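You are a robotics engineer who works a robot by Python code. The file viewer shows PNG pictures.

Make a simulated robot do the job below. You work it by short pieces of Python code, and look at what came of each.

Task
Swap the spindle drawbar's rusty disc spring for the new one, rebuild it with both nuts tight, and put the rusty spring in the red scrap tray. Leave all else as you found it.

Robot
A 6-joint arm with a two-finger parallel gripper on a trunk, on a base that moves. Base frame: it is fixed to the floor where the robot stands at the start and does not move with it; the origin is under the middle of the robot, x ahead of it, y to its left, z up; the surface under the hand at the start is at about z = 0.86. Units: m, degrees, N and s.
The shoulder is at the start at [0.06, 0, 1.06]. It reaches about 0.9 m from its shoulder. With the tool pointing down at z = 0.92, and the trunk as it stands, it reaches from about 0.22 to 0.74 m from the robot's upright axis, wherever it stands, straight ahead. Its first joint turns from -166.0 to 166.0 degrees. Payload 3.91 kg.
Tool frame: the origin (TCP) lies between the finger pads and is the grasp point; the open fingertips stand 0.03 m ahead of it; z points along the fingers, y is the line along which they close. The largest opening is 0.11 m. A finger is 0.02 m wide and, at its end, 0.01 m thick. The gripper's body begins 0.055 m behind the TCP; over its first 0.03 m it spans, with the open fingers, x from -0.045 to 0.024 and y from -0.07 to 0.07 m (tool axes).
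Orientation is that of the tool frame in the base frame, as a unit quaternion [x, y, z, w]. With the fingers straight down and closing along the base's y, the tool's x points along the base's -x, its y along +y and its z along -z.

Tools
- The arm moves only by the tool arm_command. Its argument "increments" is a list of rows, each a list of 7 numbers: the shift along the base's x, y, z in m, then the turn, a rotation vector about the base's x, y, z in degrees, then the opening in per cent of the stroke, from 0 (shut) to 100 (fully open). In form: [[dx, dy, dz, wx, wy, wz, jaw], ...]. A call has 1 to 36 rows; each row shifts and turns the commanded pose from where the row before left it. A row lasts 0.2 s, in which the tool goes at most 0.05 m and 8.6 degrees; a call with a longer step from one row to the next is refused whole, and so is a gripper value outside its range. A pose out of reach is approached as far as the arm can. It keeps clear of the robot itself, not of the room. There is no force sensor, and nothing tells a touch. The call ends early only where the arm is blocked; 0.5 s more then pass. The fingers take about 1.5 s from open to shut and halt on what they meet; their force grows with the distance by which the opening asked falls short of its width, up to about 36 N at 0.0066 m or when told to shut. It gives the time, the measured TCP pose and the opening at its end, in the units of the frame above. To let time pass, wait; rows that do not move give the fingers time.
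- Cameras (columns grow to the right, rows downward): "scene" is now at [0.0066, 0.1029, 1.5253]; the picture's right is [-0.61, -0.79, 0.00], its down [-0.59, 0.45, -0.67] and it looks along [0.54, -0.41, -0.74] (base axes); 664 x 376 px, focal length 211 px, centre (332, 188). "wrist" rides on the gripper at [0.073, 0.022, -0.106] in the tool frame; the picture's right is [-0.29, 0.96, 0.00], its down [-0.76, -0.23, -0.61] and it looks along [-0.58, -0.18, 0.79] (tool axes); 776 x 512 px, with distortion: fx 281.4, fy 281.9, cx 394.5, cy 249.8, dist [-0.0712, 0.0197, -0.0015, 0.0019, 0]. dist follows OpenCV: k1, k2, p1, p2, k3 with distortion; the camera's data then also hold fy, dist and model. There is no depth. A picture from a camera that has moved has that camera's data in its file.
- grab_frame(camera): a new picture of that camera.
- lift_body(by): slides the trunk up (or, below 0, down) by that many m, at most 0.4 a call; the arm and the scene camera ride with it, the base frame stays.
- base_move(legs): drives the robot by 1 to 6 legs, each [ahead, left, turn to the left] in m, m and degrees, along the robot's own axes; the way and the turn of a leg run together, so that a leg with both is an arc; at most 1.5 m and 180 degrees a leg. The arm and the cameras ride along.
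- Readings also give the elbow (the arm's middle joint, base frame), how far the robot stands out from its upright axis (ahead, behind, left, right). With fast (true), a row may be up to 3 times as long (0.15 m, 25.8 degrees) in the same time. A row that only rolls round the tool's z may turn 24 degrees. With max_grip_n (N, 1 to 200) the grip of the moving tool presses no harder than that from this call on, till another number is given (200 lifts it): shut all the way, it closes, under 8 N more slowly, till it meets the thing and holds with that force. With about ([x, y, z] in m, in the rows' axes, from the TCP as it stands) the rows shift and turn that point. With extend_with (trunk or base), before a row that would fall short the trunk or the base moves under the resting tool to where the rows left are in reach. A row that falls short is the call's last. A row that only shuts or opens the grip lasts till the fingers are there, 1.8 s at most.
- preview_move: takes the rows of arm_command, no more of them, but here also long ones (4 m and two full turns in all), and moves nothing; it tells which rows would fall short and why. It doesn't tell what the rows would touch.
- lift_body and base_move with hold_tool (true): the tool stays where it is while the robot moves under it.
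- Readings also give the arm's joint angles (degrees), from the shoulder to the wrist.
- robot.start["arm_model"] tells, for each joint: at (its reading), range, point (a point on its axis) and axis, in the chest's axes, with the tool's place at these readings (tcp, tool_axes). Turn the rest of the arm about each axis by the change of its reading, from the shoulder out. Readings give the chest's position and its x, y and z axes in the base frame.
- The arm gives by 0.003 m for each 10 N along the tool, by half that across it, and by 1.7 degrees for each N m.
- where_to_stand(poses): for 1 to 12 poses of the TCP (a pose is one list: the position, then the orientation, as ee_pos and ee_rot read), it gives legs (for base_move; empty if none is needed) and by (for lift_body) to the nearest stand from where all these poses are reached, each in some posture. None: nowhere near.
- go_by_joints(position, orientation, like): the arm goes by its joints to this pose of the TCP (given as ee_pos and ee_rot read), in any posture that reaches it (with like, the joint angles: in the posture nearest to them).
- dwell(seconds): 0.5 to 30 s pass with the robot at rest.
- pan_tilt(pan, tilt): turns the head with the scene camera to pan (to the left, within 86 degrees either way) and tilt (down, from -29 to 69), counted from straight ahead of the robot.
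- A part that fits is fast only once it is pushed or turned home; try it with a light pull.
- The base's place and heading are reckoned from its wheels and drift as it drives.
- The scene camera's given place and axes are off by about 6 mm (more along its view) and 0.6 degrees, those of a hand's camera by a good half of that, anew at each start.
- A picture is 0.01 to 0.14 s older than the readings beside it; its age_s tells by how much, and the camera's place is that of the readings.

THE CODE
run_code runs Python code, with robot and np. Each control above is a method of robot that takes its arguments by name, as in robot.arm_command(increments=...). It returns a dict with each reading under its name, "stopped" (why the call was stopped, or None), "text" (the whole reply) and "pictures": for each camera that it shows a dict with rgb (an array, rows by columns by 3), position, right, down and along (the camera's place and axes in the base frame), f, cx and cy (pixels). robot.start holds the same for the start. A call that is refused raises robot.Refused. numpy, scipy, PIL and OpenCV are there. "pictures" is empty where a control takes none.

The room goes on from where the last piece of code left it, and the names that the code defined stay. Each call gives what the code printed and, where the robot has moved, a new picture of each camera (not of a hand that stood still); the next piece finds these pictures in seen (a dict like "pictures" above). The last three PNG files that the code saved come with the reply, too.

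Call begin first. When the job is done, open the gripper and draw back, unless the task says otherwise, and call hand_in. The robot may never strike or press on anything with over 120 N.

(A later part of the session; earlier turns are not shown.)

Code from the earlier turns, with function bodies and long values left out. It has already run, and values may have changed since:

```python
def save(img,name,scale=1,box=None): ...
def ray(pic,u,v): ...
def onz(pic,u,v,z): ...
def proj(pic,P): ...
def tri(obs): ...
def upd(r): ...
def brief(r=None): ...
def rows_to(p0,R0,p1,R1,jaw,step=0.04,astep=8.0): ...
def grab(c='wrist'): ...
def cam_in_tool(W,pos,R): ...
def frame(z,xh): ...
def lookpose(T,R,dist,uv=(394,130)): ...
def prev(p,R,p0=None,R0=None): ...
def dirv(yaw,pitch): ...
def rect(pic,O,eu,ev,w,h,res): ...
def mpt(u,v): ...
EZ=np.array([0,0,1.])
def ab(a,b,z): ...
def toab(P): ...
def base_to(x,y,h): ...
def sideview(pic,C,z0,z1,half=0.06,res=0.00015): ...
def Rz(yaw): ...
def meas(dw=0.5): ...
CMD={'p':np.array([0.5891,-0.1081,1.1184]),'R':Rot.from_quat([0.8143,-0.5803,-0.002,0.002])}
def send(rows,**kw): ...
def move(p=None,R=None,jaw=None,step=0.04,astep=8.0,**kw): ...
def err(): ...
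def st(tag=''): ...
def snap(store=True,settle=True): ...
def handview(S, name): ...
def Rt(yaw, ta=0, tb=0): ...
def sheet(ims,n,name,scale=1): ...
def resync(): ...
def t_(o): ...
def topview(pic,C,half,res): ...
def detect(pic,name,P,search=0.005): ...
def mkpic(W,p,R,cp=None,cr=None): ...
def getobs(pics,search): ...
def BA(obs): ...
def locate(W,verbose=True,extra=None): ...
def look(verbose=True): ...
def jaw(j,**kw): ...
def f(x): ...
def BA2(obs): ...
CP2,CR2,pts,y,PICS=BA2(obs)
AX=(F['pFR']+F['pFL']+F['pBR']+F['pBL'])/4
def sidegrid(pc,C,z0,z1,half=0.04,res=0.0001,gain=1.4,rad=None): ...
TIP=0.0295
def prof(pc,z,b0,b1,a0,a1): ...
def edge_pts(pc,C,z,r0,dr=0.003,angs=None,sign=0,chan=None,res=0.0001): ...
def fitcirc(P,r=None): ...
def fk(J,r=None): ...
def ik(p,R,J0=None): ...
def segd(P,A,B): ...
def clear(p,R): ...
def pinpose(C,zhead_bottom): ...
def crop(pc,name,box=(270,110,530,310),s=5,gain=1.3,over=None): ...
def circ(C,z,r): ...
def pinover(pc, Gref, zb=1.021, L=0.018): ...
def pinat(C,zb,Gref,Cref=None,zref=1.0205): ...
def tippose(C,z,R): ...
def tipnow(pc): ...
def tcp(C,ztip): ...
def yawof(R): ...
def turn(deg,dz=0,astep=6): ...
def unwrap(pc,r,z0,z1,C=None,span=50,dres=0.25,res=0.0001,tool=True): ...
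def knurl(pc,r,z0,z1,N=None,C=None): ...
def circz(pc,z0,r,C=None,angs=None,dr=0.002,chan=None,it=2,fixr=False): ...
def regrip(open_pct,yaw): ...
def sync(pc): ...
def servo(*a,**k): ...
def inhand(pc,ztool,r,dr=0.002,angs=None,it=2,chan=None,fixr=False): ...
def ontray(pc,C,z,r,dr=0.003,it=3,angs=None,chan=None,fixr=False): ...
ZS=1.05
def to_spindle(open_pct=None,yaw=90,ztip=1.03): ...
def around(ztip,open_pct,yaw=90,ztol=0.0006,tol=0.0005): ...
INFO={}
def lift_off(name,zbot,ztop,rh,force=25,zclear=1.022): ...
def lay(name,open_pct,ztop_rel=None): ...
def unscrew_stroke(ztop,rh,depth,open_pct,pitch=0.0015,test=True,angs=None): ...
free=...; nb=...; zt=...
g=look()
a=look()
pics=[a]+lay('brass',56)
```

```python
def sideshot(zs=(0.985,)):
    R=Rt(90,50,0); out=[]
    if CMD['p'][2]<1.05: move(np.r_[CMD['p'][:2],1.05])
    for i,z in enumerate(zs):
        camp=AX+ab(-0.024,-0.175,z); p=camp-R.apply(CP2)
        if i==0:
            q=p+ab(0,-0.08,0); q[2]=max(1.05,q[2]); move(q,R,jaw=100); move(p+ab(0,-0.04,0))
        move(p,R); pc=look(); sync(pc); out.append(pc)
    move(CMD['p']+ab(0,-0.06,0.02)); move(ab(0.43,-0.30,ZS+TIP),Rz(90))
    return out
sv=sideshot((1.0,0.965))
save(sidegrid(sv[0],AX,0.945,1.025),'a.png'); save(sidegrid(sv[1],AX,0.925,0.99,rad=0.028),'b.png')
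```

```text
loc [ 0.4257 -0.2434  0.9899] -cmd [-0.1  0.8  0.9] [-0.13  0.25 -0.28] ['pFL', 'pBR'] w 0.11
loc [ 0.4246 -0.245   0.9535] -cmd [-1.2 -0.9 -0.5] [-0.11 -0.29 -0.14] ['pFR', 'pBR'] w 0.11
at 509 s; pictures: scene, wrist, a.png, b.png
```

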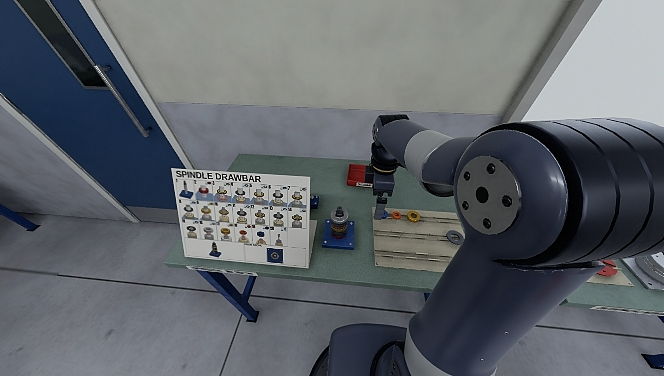

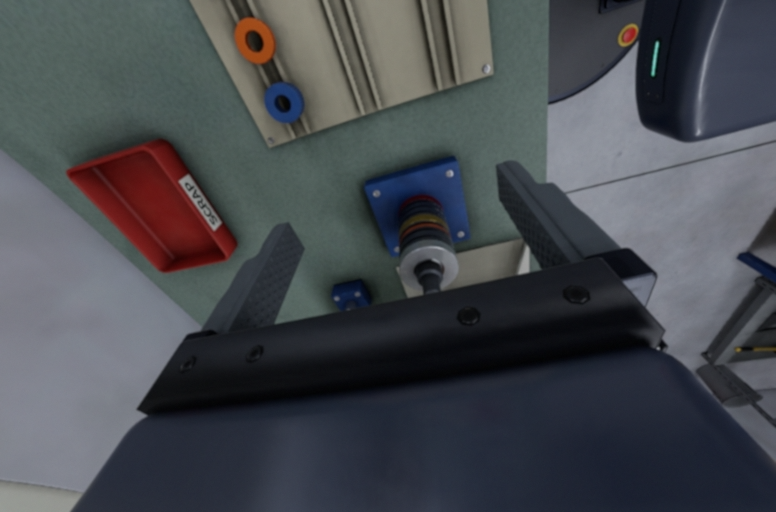

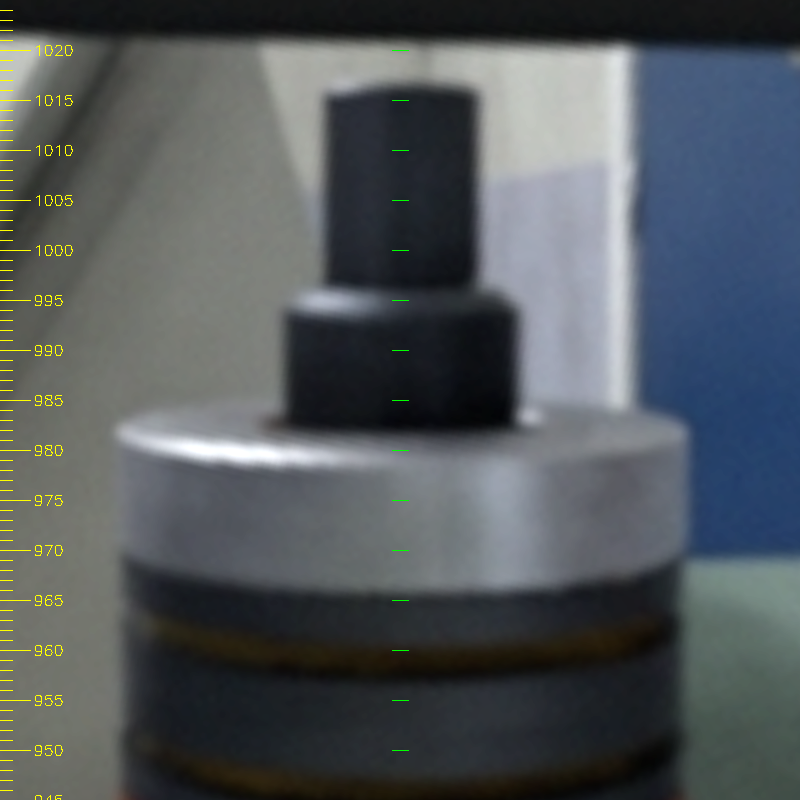

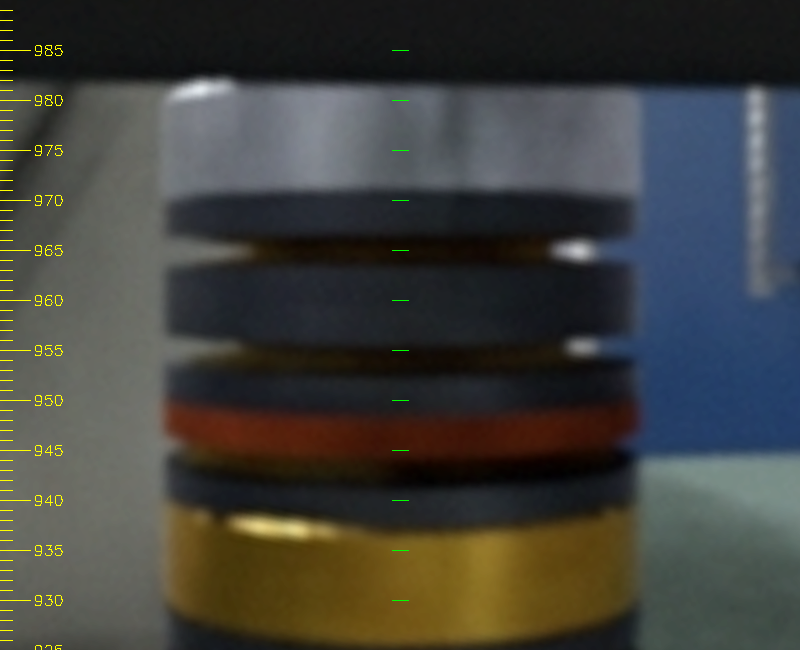

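```python
pre,pc=around(0.9735,64)
print('cap hole',circz(pc,0.983,0.0135,angs=np.arange(100,261,4)))
pics,ok=lift_off('cap',0.971,0.983,0.0135,force=30)
if ok: pics+=lay('cap',64)
sheet([crop(g,None,(310,110,470,300),3.2) for g in [pc]+pics],3,'a.png')
```

```text
servo 6 first [-0.9  0.2 -0.1] last [-0.1  0.1  0.3] rot [ 0.    0.11 -0.06] n 3
cap hole (np.float64(987.7), np.float64(14.44), np.float64(-0.23), np.float64(0.23))
loc [ 0.4264 -0.1922  1.0025] -cmd [ 0.7 -0.  -0.2] [-0.01  0.24 -0.  ] ['pFR', 'pBR', 'tBL'] w 0.055
 rose 2.8 [ 0.4 -0.1] w 0.055
 z 1018.9 of 1017.3 [-0.7  0.1] w 0.055
 z 1030.6 of 1030.9 [ 1.  -0.4] w 0.055
 z 1041.6 of 1042.6 [0.6 0.4] w 0.055
 z 1053.9 of 1053.6 [ 0.3 -0.5] w 0.055
 in hand (array([ 0.05,  0.59, 19.49]), 13.91, 0.16)
  servo 1 first [ -3.    2.  -24.9] last [ 0.9 -0.2 -0. ] rot [-0.18  0.03 -0.08] n 0
 in hand (array([ 0.13,  0.5 , 19.49]), 13.92, 0.09)
 down at 873.0
 lies at [ 0.5238 -0.5388  0.    ] 13.95 0.06
at 543 s; pictures: scene, wrist, a.png
```

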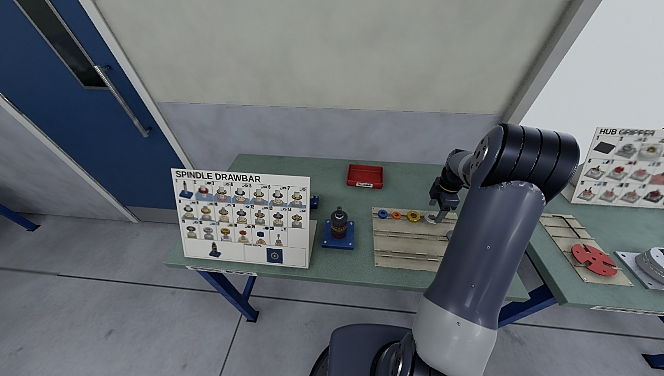

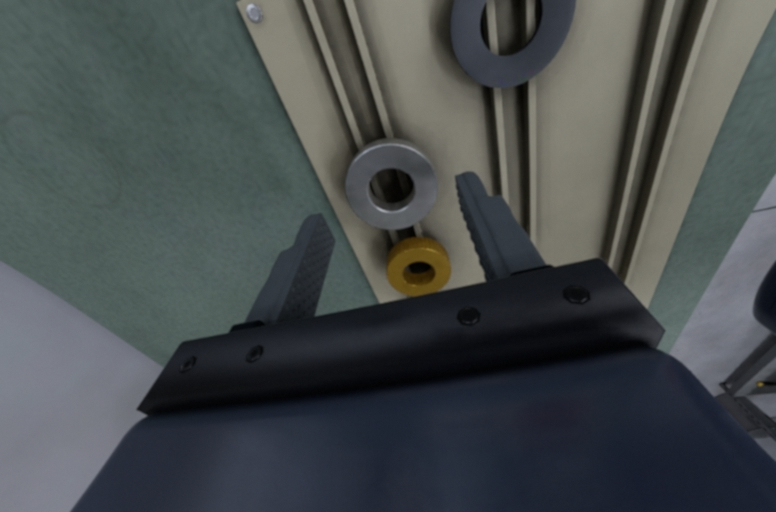

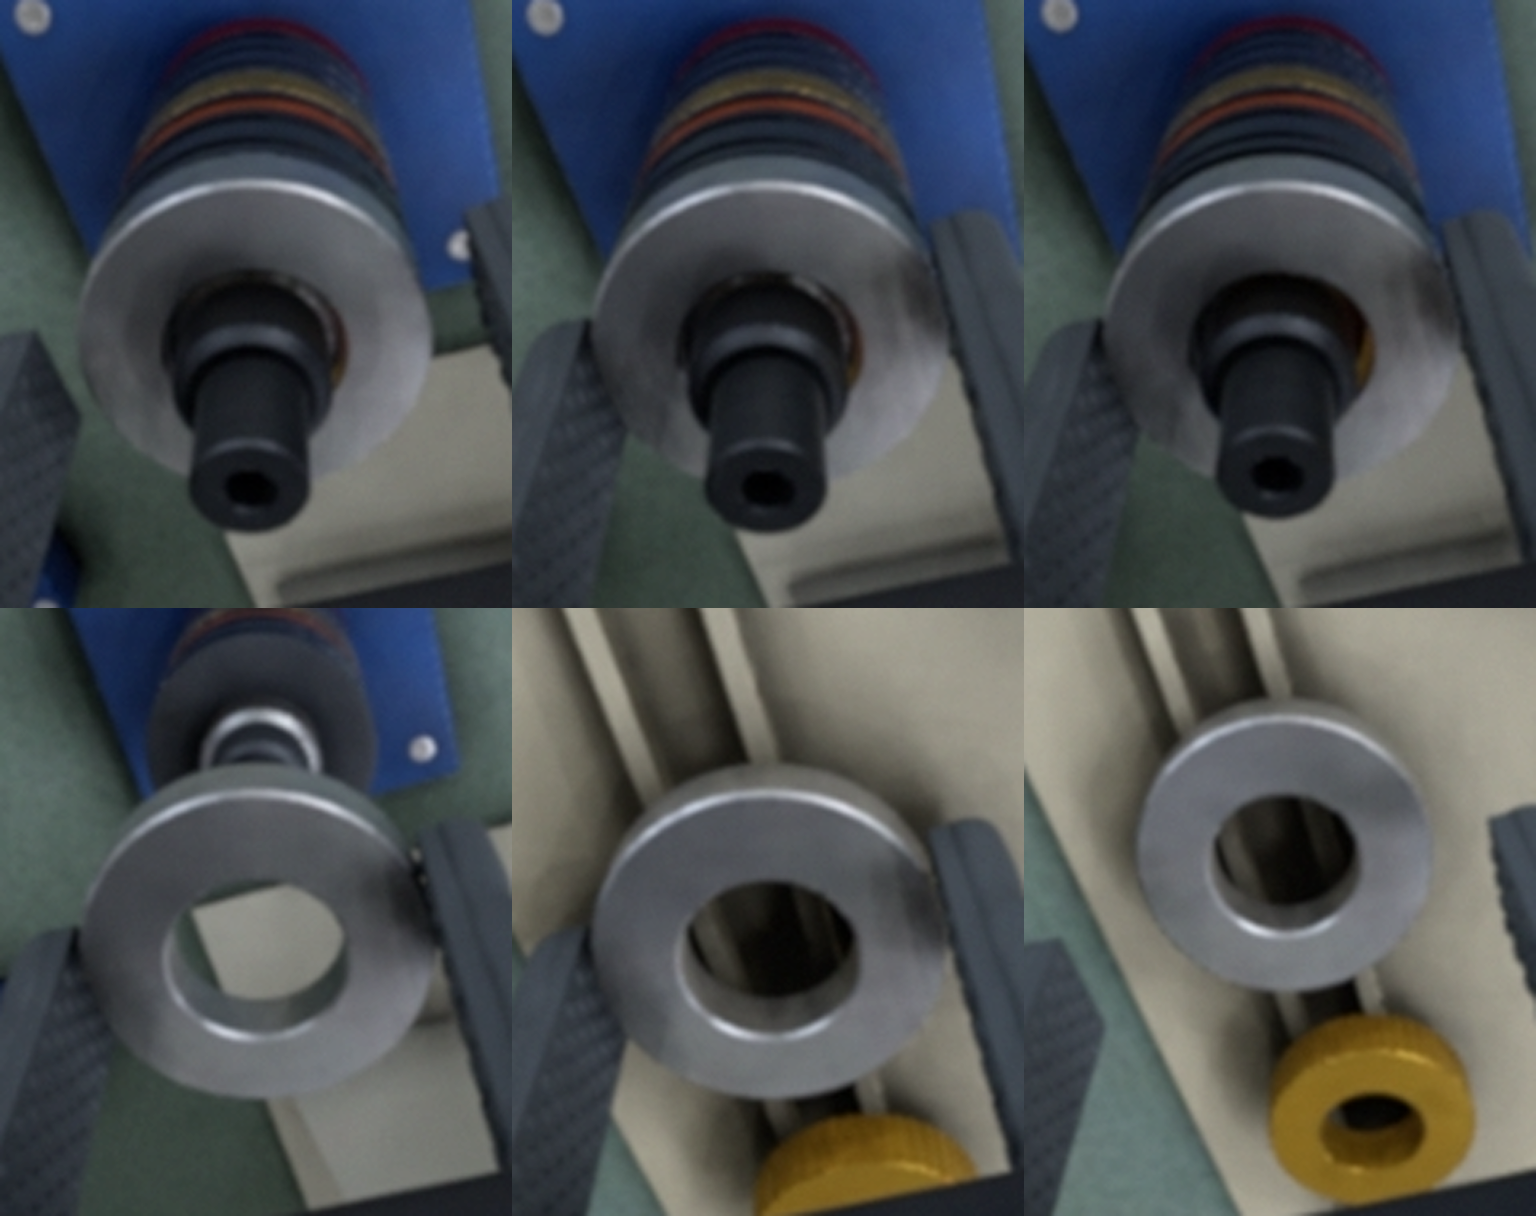

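```python
INFO['cap']['rh']=0.014
pre,pc=around(0.9662,64,ztol=0.0005)
pics,ok=lift_off('s15',0.9653,0.9697,0.014,force=25)
sheet([crop(g,None,(310,110,470,300),3.2) for g in [pc]+pics],2,'a.png')
```

```text
servo 1 first [-1.2 -1.1 -0.1] last [0.1 0.3 0.5] rot [ 0.11 -0.1  -0.07] n 3
loc [ 0.4258 -0.1923  0.9954] -cmd [0.2 0.1 0.2] [ 0.22 -0.01  0.02] ['pFR', 'pBR', 'tBL'] w 0.055
 rose 3.2 [ 0.3 -0.2] w 0.055
 z 1011.1 of 1010.7 [-0.8 -0.5] w 0.055
 z 1023.5 of 1023.1 [ 0.3 -0.6] w 0.055
 z 1035.8 of 1035.5 [-0.1 -0.9] w 0.055
 z 1047.5 of 1047.8 [0.6 0.2] w 0.055
 z 1053.8 of 1054.1 [0.3 0. ] w 0.055
 in hand (array([ 1.24,  0.51, 25.72]), 13.6, 0.23)
at 565 s; pictures: scene, wrist, a.png
```

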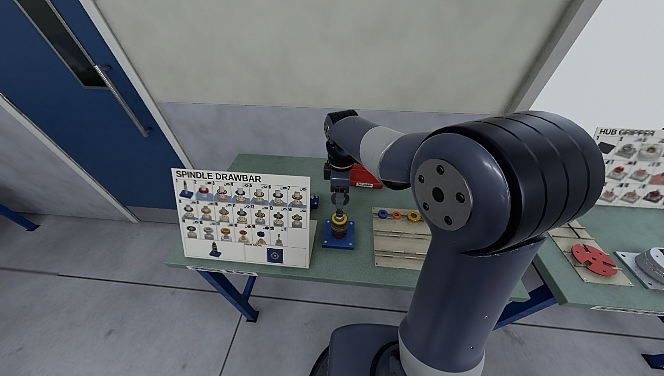

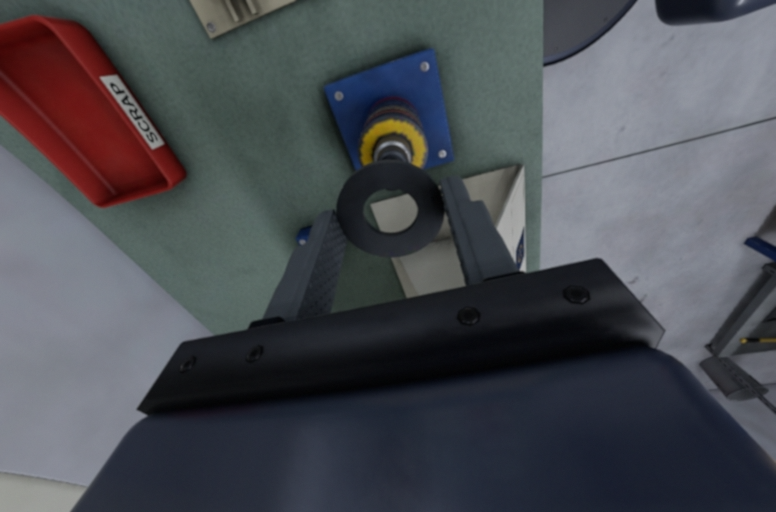

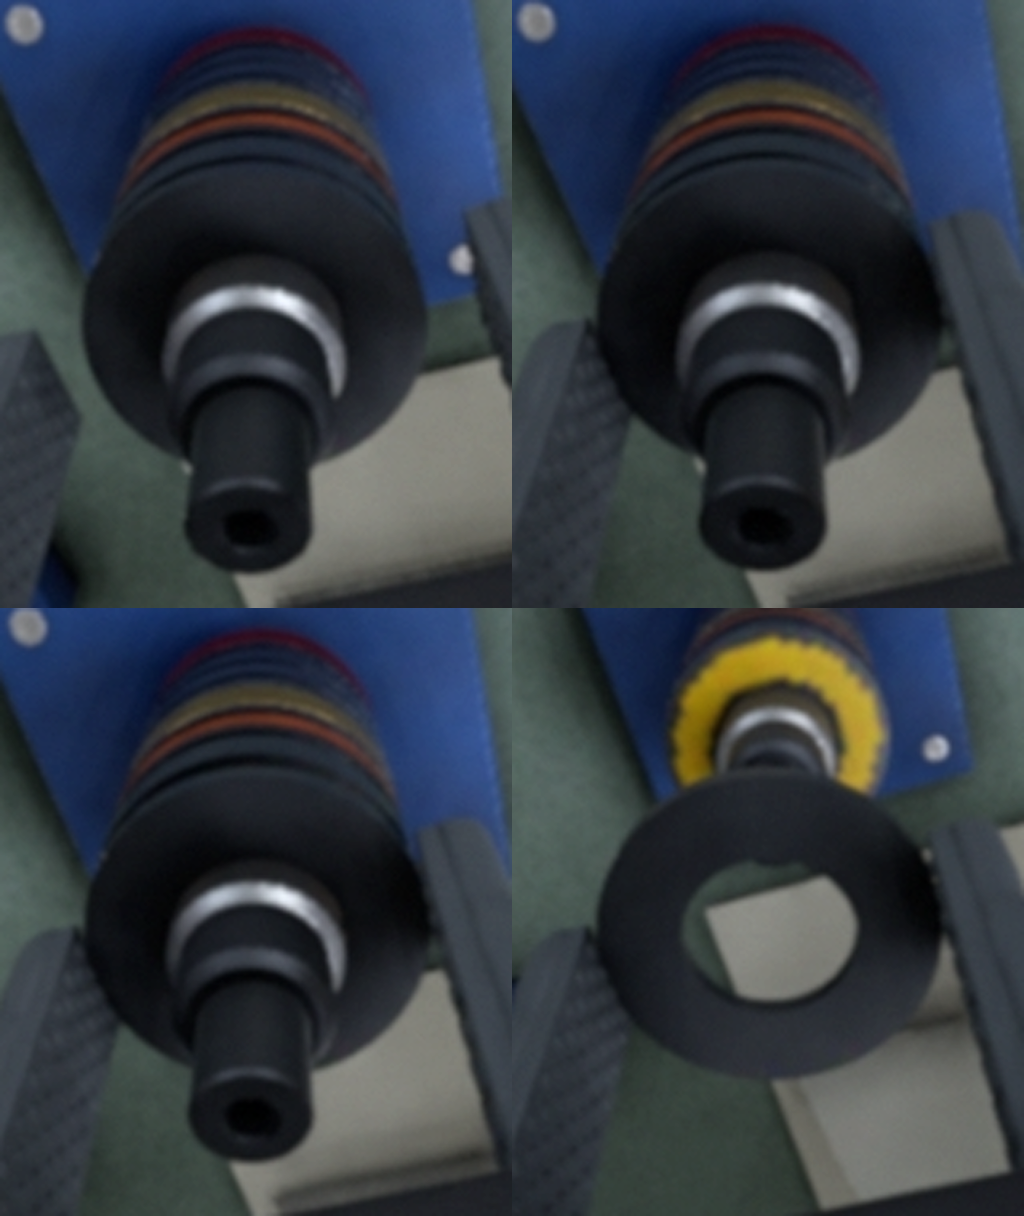

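```python
pics=lay('s15',64)
pre,pc=around(0.9608,64,ztol=0.0004)
print('tip z',(pc['p'][2]-TIP)*1e3)
sheet([crop(g,None,(310,110,470,300),3.2) for g in pics+[pc]],3,'a.png')
```

```text
servo 1 first [  1.    1.5 -25.6] last [-0.1 -0.6  0.6] rot [ 0.12 -0.06 -0.09] n 0
 in hand (array([ 0.46,  0.38, 25.73]), 14.02, 0.15)
 down at 872.8
 lies at [ 0.3643 -0.3602  0.    ] 14.0 0.22
  servo 3 first [-0.6  0.2  0.5] last [-0.2  0.1 -0.1] rot [ 0.07  0.12 -0.08] n 3
tip z 960.8929031580518
at 586 s; pictures: scene, wrist, a.png
```

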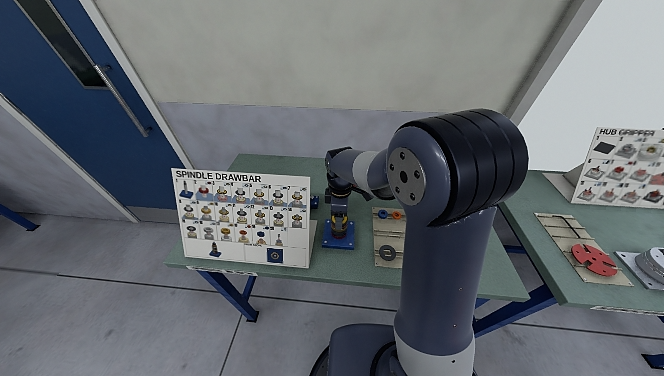

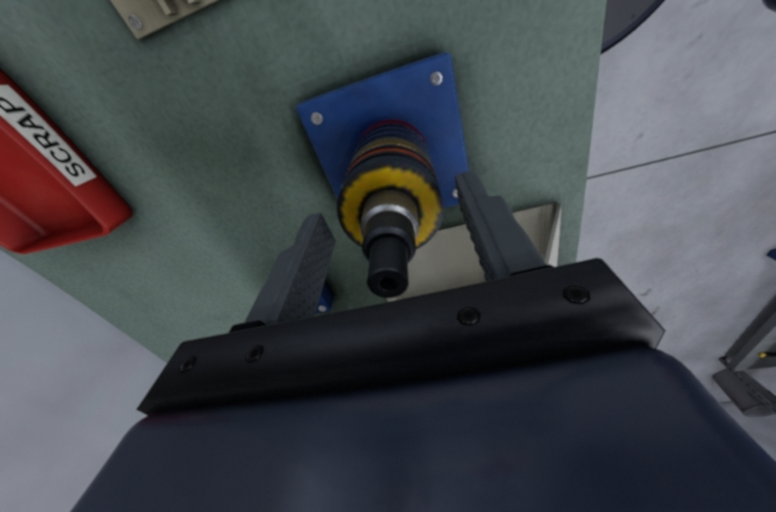

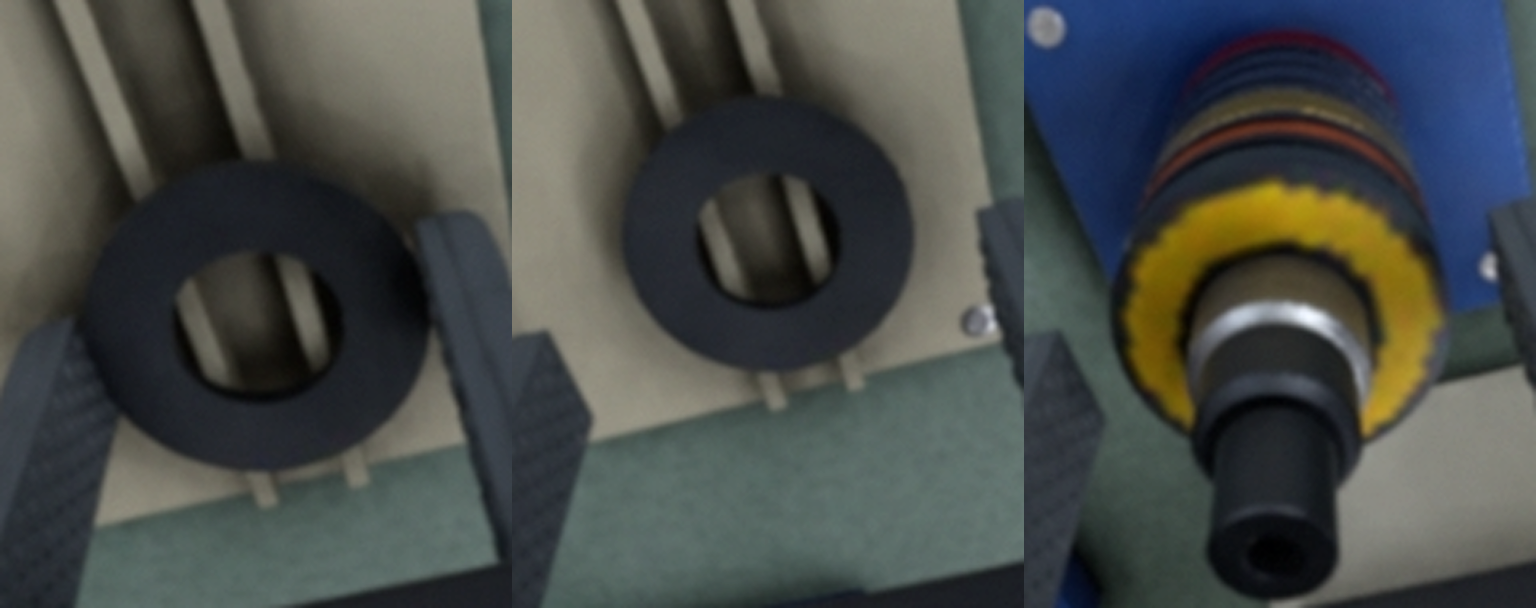

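```python
def grip_test(name,zbot,ztop,rh,force=25):
    jaw(0,max_grip_n=force); g=look(); sync(g)
    INFO[name]=dict(zt=g['p'][2]-ztop,zb=g['p'][2]-zbot,rh=rh,g=g)
    move(CMD['p']+EZ*0.006,step=0.002); pc=look(); sync(pc)
    sheet([crop(q,None,(320,120,460,270),6,gain=2.0) for q in (g,pc)],2,'a.png')
    return g,pc
def lift_rest(name,zclear=1.022):
    I=INFO[name]; g=I['g']; pc=look(False)
    while pc['p'][2]-I['zb']<zclear:
        sync(pc); tgt=np.r_[g['p'][:2],min(pc['p'][2]+0.012,zclear+I['zb']+0.002)]
        tgt[:2]=pc['p'][:2]+0.7*(tgt[:2]-pc['p'][:2])
        move(tgt,step=0.003); pc=look(False); print(' z',round(pc['p'][2]*1e3,1),'of',round(tgt[2]*1e3,1),np.round(toab(pc['p']-AX)[:2]*1e3,1),'w',pc['w'])
        if pc['p'][2]<tgt[2]-0.0028: print('SHORT'); return [pc],False
    sync(pc); move(tcp(AX,ZS+0.005),step=0.02); pc=look(False); sync(pc)
    return [pc],True
g,pc=grip_test('s14',0.9597,0.9653,0.014)
```

```text
loc [ 0.4261 -0.1917  0.9906] -cmd [0.2 0.5 0.2] [-0.1   0.14 -0.49] ['pFR', 'pBR', 'tBL'] w 0.055
loc [ 0.4258 -0.1916  0.9967] -cmd [-0.2  0.1  0.1] [ 0.01 -0.    0.03] ['pFR', 'pBR', 'tBL'] w 0.055
at 588 s; pictures: scene, wrist, a.png
```

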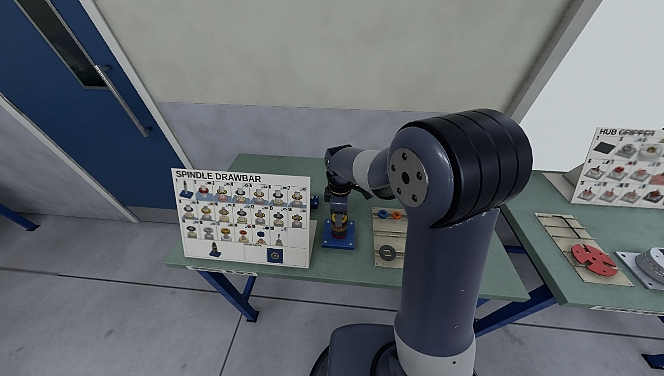

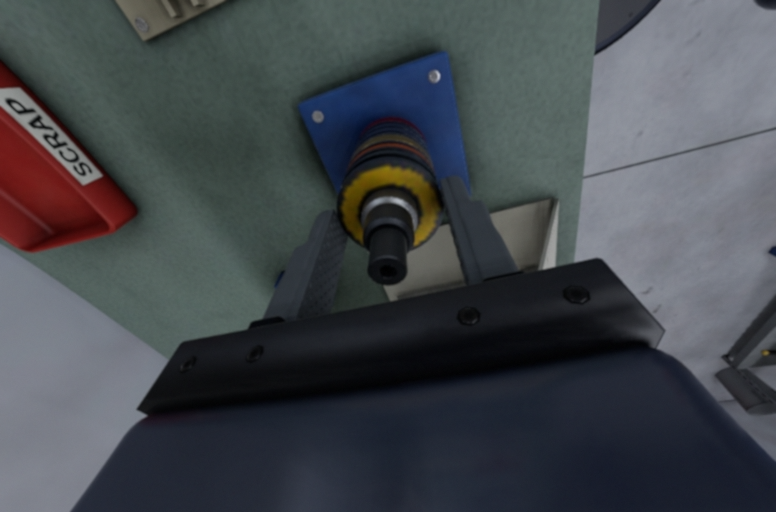

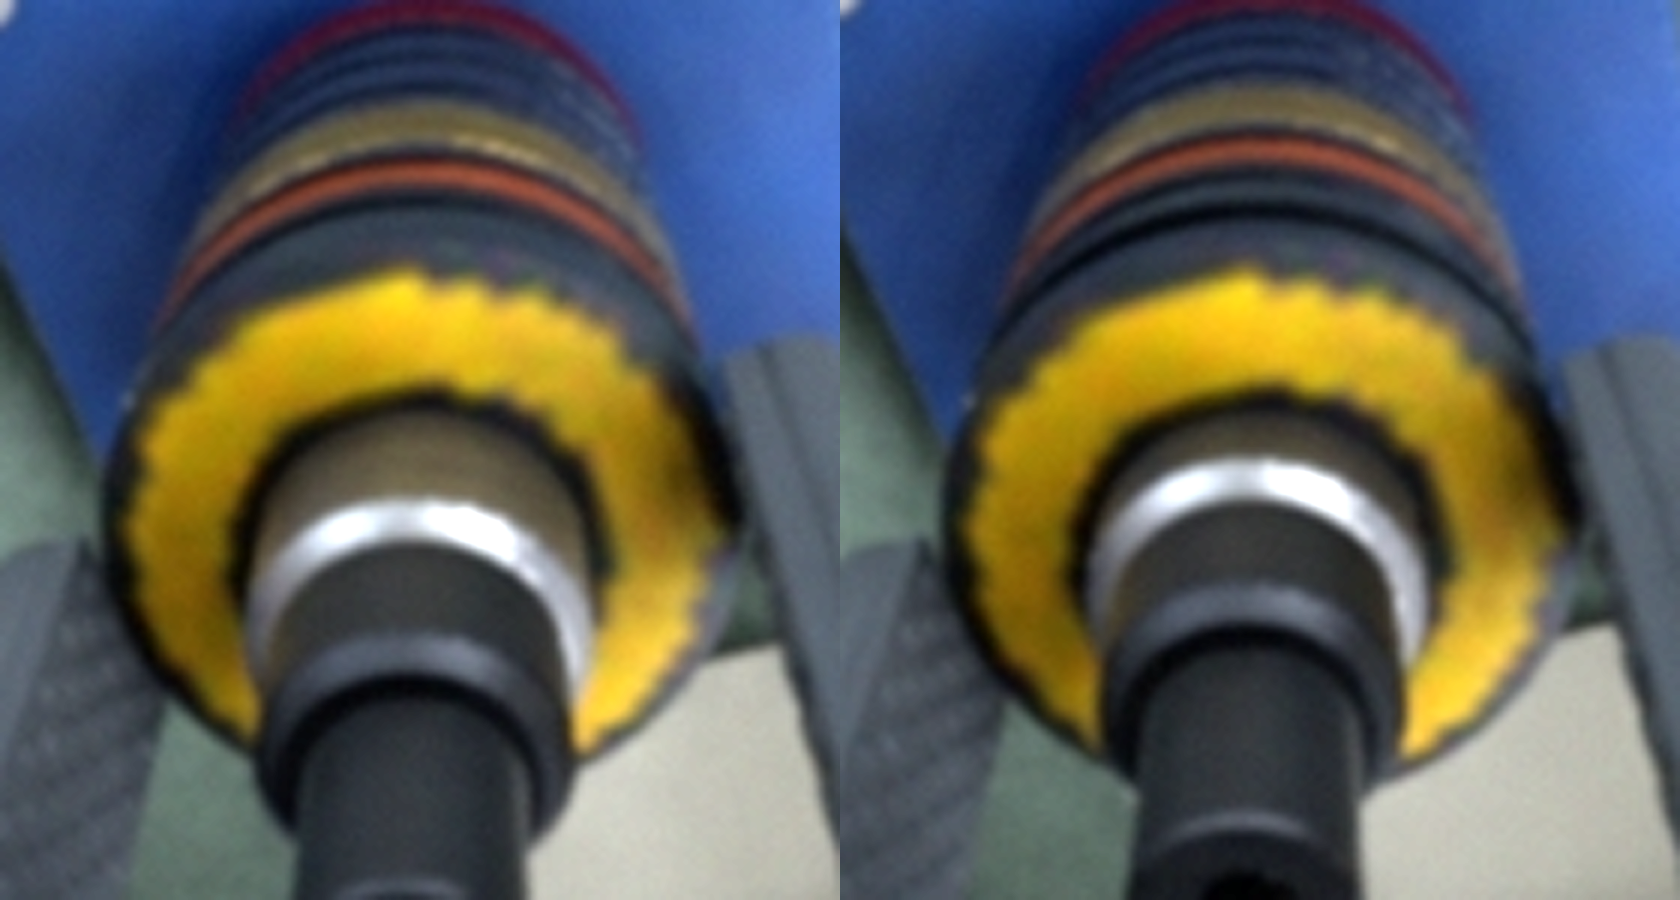

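```python
pics,ok=lift_rest('s14')
if ok:
    pics+=lay('s14',64)
    sheet([crop(g,None,(310,110,470,300),3.2) for g in pics],3,'b.png')
    pre,pc=around(0.9552,64,ztol=0.0005)
    g,pc=grip_test('s13',0.9541,0.9584,0.014)
```

```text
z 1008.8 of 1008.7 [0.6 0.1] w 0.055
 z 1021.5 of 1020.8 [0.1 0.3] w 0.055
 z 1033.7 of 1033.5 [-0.7 -0.1] w 0.055
 z 1045.3 of 1045.7 [0.1 0.2] w 0.055
 z 1055.3 of 1054.9 [0.4 1.4] w 0.055
  servo 2 first [  1.2  -0.3 -23.6] last [-0.9 -0.2 -0.6] rot [-0.13  0.04 -0.09] n 0
 in hand (array([ 0.64,  0.1 , 25.25]), 14.09, 0.3)
 down at 872.7
 lies at [ 0.3665 -0.4306  0.    ] 14.76 0.1
  servo 6 first [-0.7 -1.  -0.4] last [-0.1 -0.7  0.2] rot [-0.02 -0.03 -0.06] n 3
loc [ 0.4259 -0.1919  0.9845] -cmd [ 0.1 -0.5 -0.1] [-0.1   0.02  0.03] ['pFR', 'pBR', 'tBL'] w 0.0553
loc [ 0.4265 -0.1921  0.9913] -cmd [ 0.6 -0.2  0.8] [-0.    0.15  0.01] ['pFR', 'pBR', 'tBL'] w 0.0553
at 628 s; pictures: scene, wrist, b.png, a.png
```

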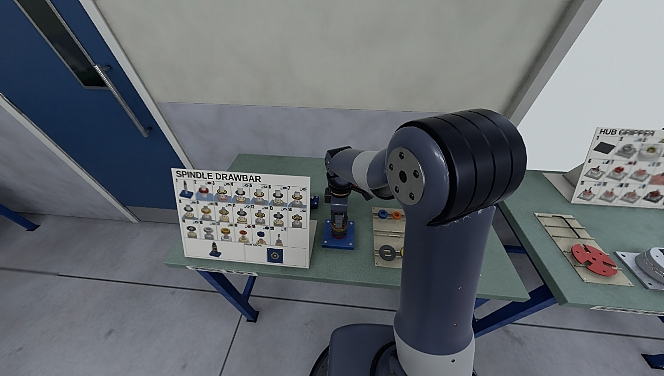

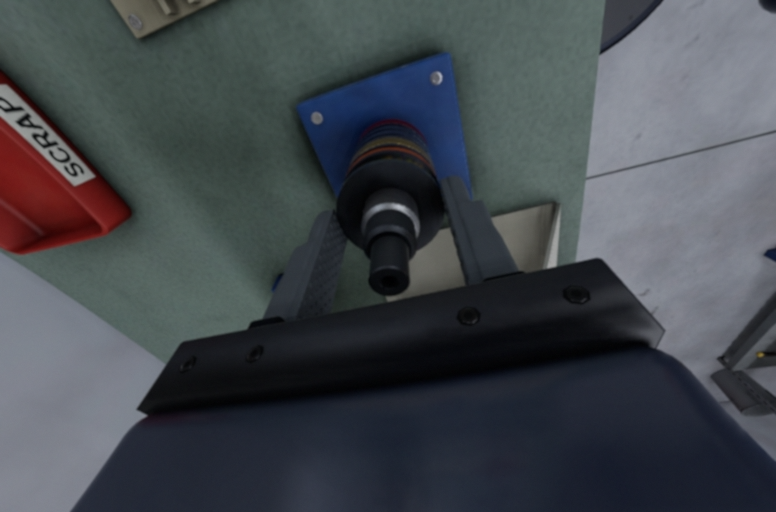

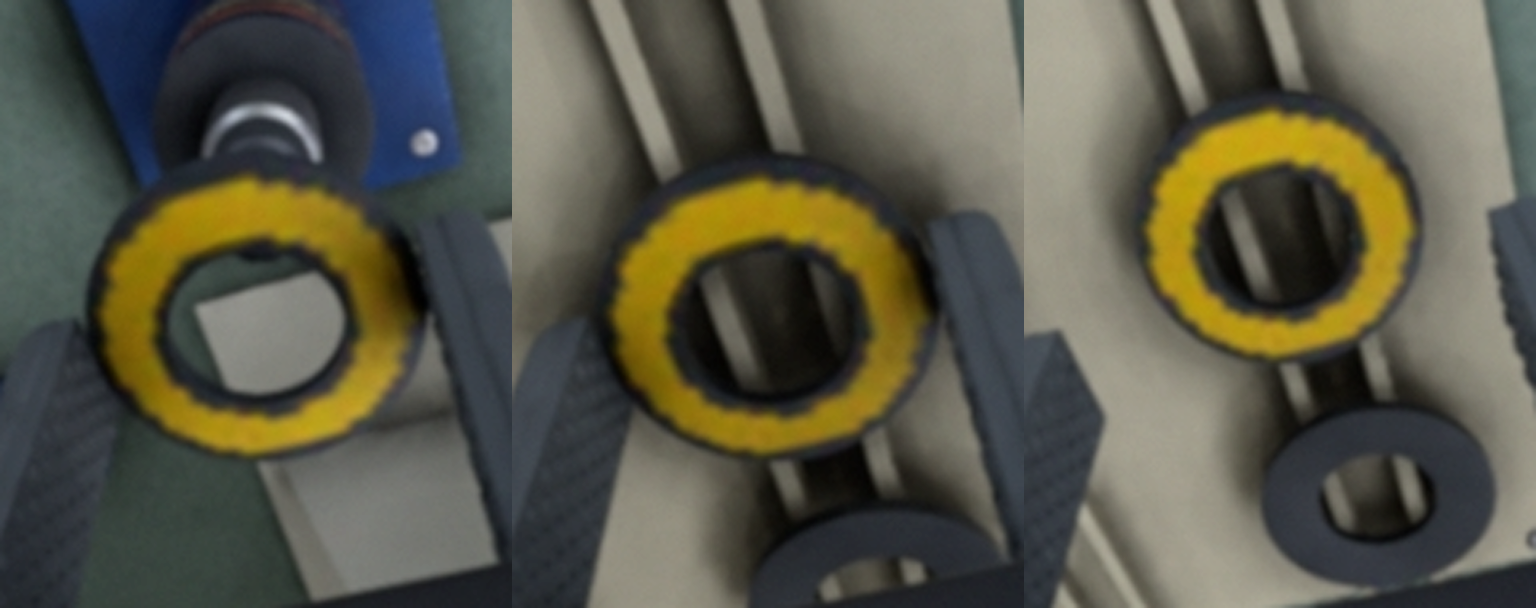

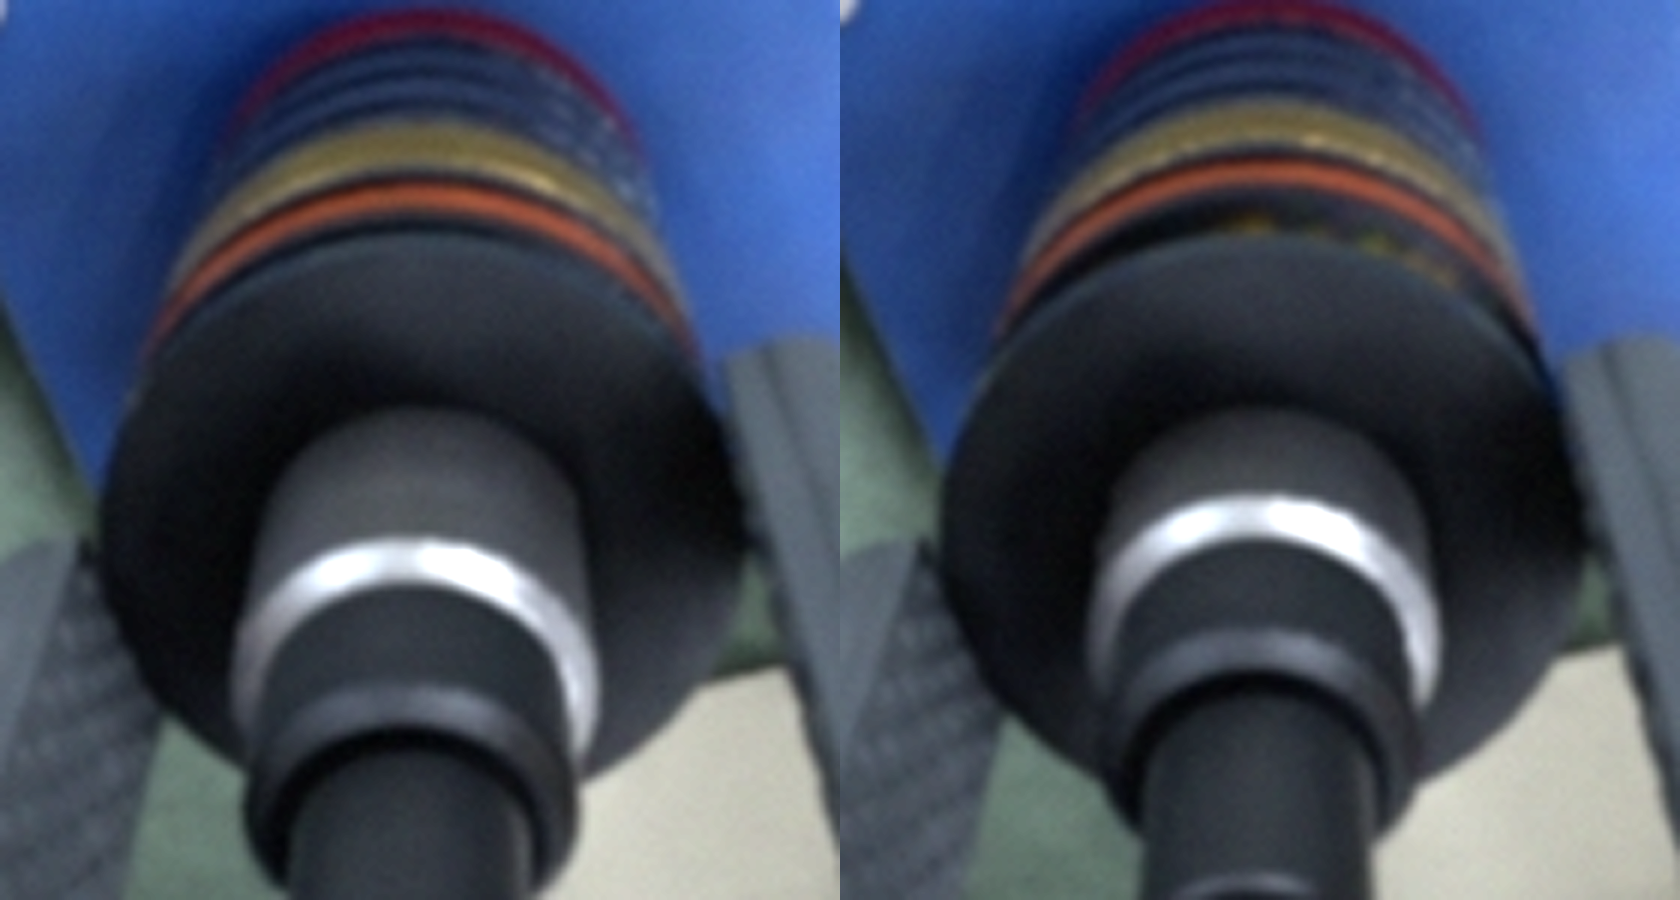

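```python
pics,ok=lift_rest('s13')
if ok:
    pics+=lay('s13',64)
    sheet([crop(g,None,(310,110,470,300),3.2) for g in pics],3,'b.png')
    pre,pc=around(0.9495,64,ztol=0.0004); print('tip z',(pc['p'][2]-TIP)*1e3)
    if abs(pc['p'][2]-TIP-0.9495)<0.0006: g,pc=grip_test('s12',0.9485,0.9541,0.014)
```

```text
z 1003.4 of 1003.3 [0.7 0.6] w 0.0553
 z 1015.9 of 1015.4 [0.1 0.2] w 0.0553
 z 1027.7 of 1027.9 [ 0.3 -0.1] w 0.0553
 z 1039.6 of 1039.7 [ 0.3 -0.5] w 0.0553
 z 1051.9 of 1051.6 [0.6 0.9] w 0.0553
 z 1054.6 of 1054.4 [-0.4  0. ] w 0.0553
  servo 3 first [  0.8  -0.5 -24.7] last [-0.3 -0.  -0.6] rot [ 0.25 -0.09 -0.08] n 0
 in hand (array([ 0.5 ,  0.36, 26.08]), 14.0, 0.22)
 down at 872.9
 lies at [ 0.3658 -0.4994  0.    ] 13.86 0.28
  servo 1 first [-1.  -0.1  0.4] last [ 0.4  0.2 -0.1] rot [ 0.03 -0.09 -0.35] n 3
tip z 949.6249064779837
loc [ 0.4259 -0.1926  0.9792] -cmd [ 0.6 -0.4  0.1] [-0.08 -0.02 -0.01] ['pFR', 'pBR', 'tBL'] w 0.055
loc [ 0.4258 -0.1924  0.984 ] -cmd [-0.1  0.2 -1.2] [-0.14 -0.09 -0.03] ['pFR', 'pBR', 'tBL'] w 0.055
at 665 s; pictures: scene, wrist, b.png, a.png
```

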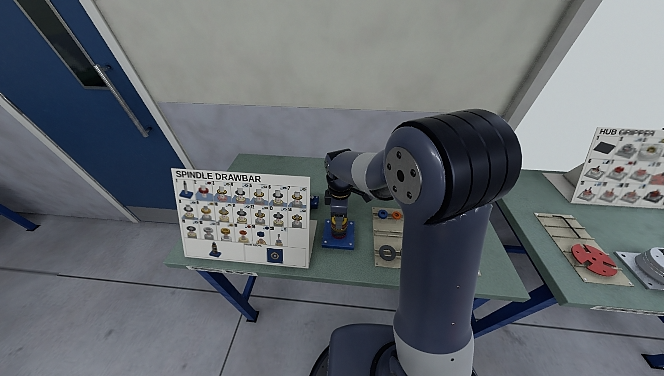

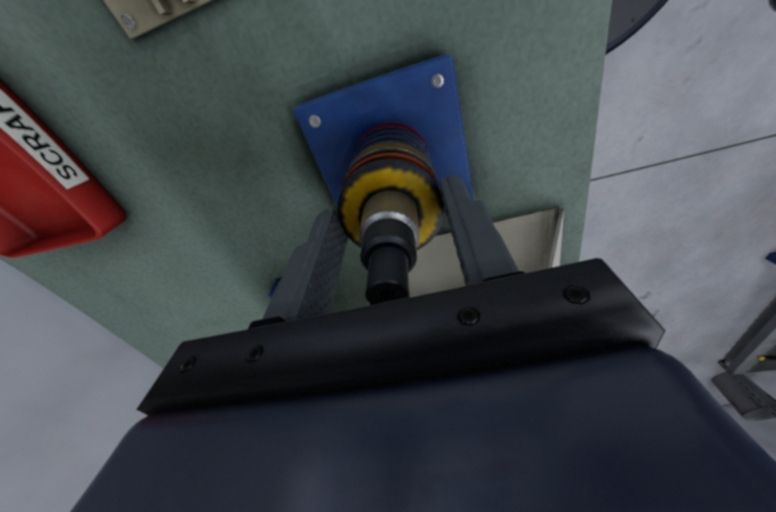

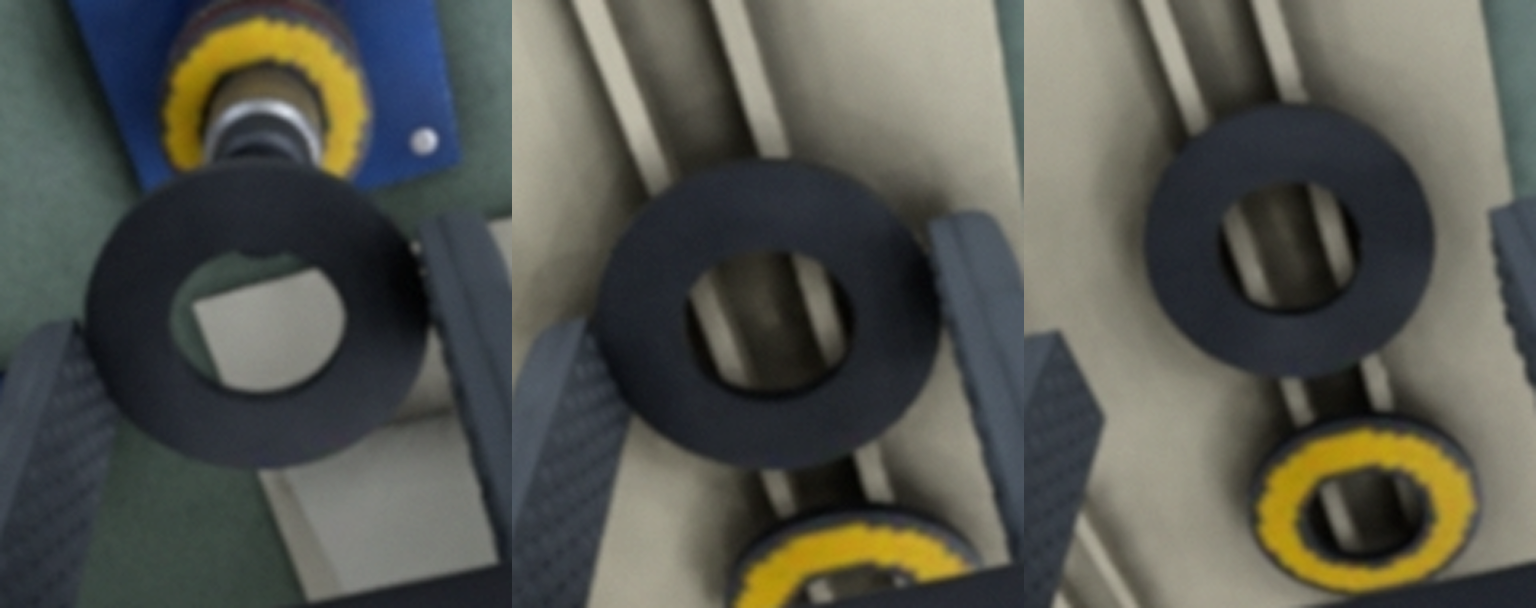

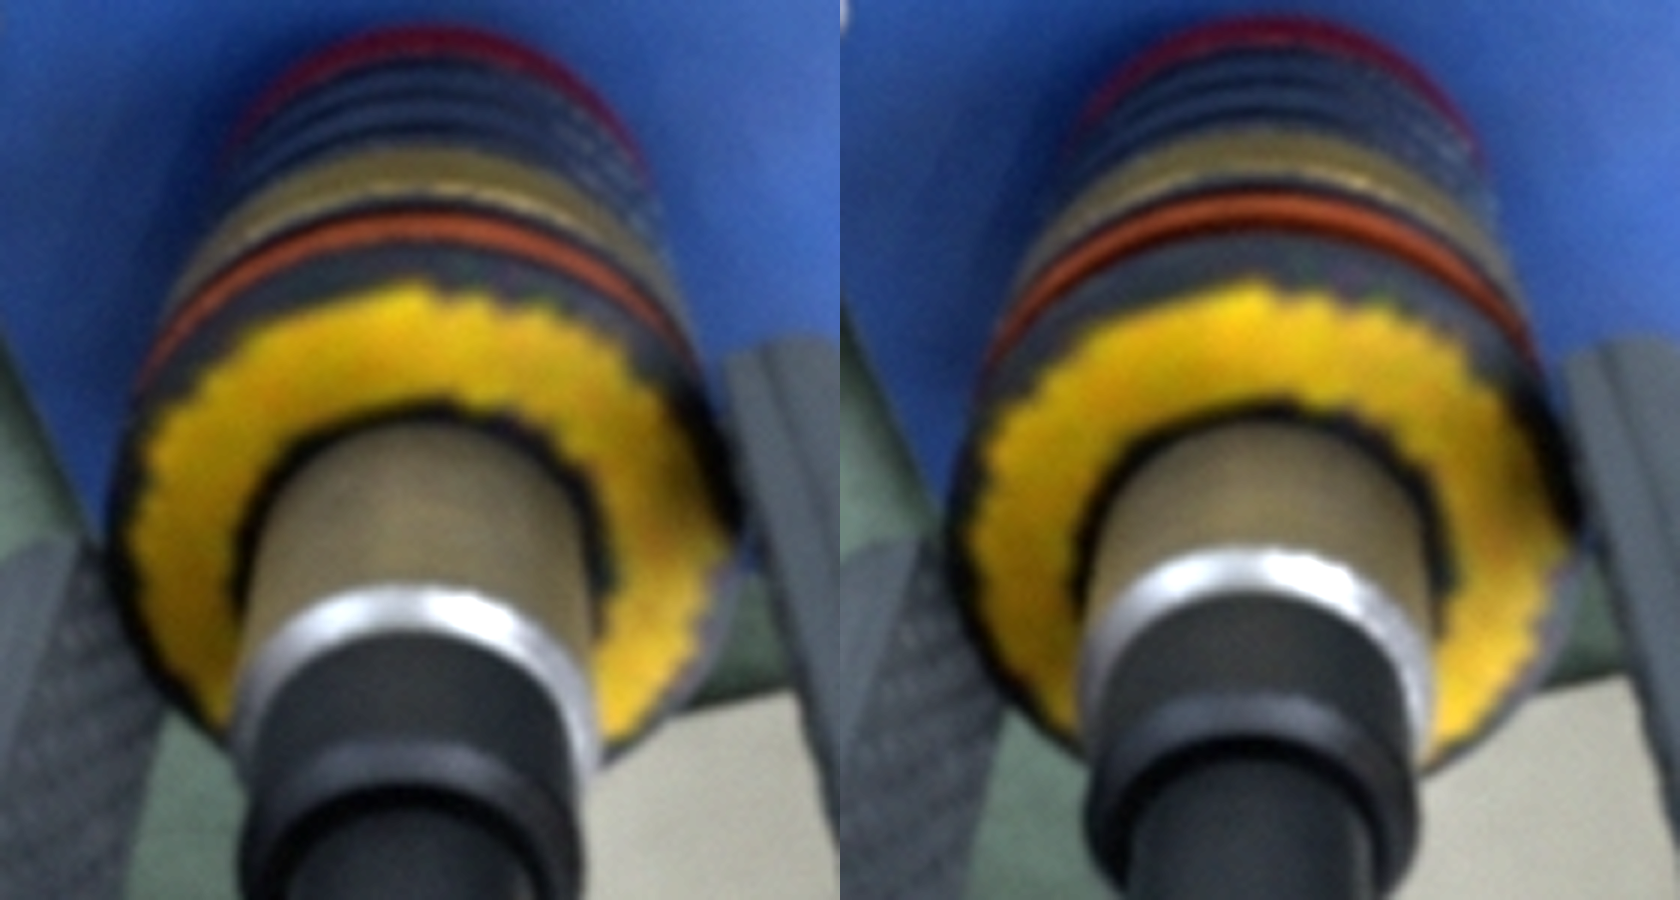

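```python
pics,ok=lift_rest('s12')
if ok:
    pics+=lay('s12',64)
    sheet([crop(g,None,(310,110,470,300),3.2) for g in pics],3,'b.png')
    pre,pc=around(0.9438,64,ztol=0.0005); print('tip z',(pc['p'][2]-TIP)*1e3)
    g,pc=grip_test('rusty',0.9428,0.9472,0.014)
```

```text
z 995.9 of 996.1 [ 0.3 -0.4] w 0.055
 z 1007.7 of 1007.9 [ 0.1 -0.6] w 0.055
 z 1020.6 of 1019.7 [-0.4 -0. ] w 0.055
 z 1033.2 of 1032.6 [ 0.8 -1. ] w 0.055
 z 1045.1 of 1045.2 [-0.6 -0.8] w 0.055
 z 1054.6 of 1054.7 [ 0.4 -0.3] w 0.055
  servo 2 first [ -0.1   1.1 -24.2] last [-0.5  0.4  0.2] rot [ 0.2   0.03 -0.08] n 2
 in hand (array([ 0.41, -0.17, 25.13]), 14.83, 0.08)
 down at 871.8
 lies at [ 0.3647 -0.5703  0.    ] 13.99 0.29
  servo 1 first [-0.3 -0.6 -0.2] last [ 0.   0.4 -0.2] rot [ 0.28 -0.07 -0.29] n 3
tip z 943.9747586897693
loc [ 0.4259 -0.1921  0.9739] -cmd [0.3 0.2 0.4] [ 0.17  0.02 -0.1 ] ['pFR', 'pBR', 'tBL'] w 0.0553
loc [ 0.4259 -0.1923  0.9783] -cmd [-0.  -0.2 -1.6] [ 0.09 -0.07  0.12] ['pFR', 'pBR', 'tBL'] w 0.0553
at 703 s; pictures: scene, wrist, b.png, a.png
```

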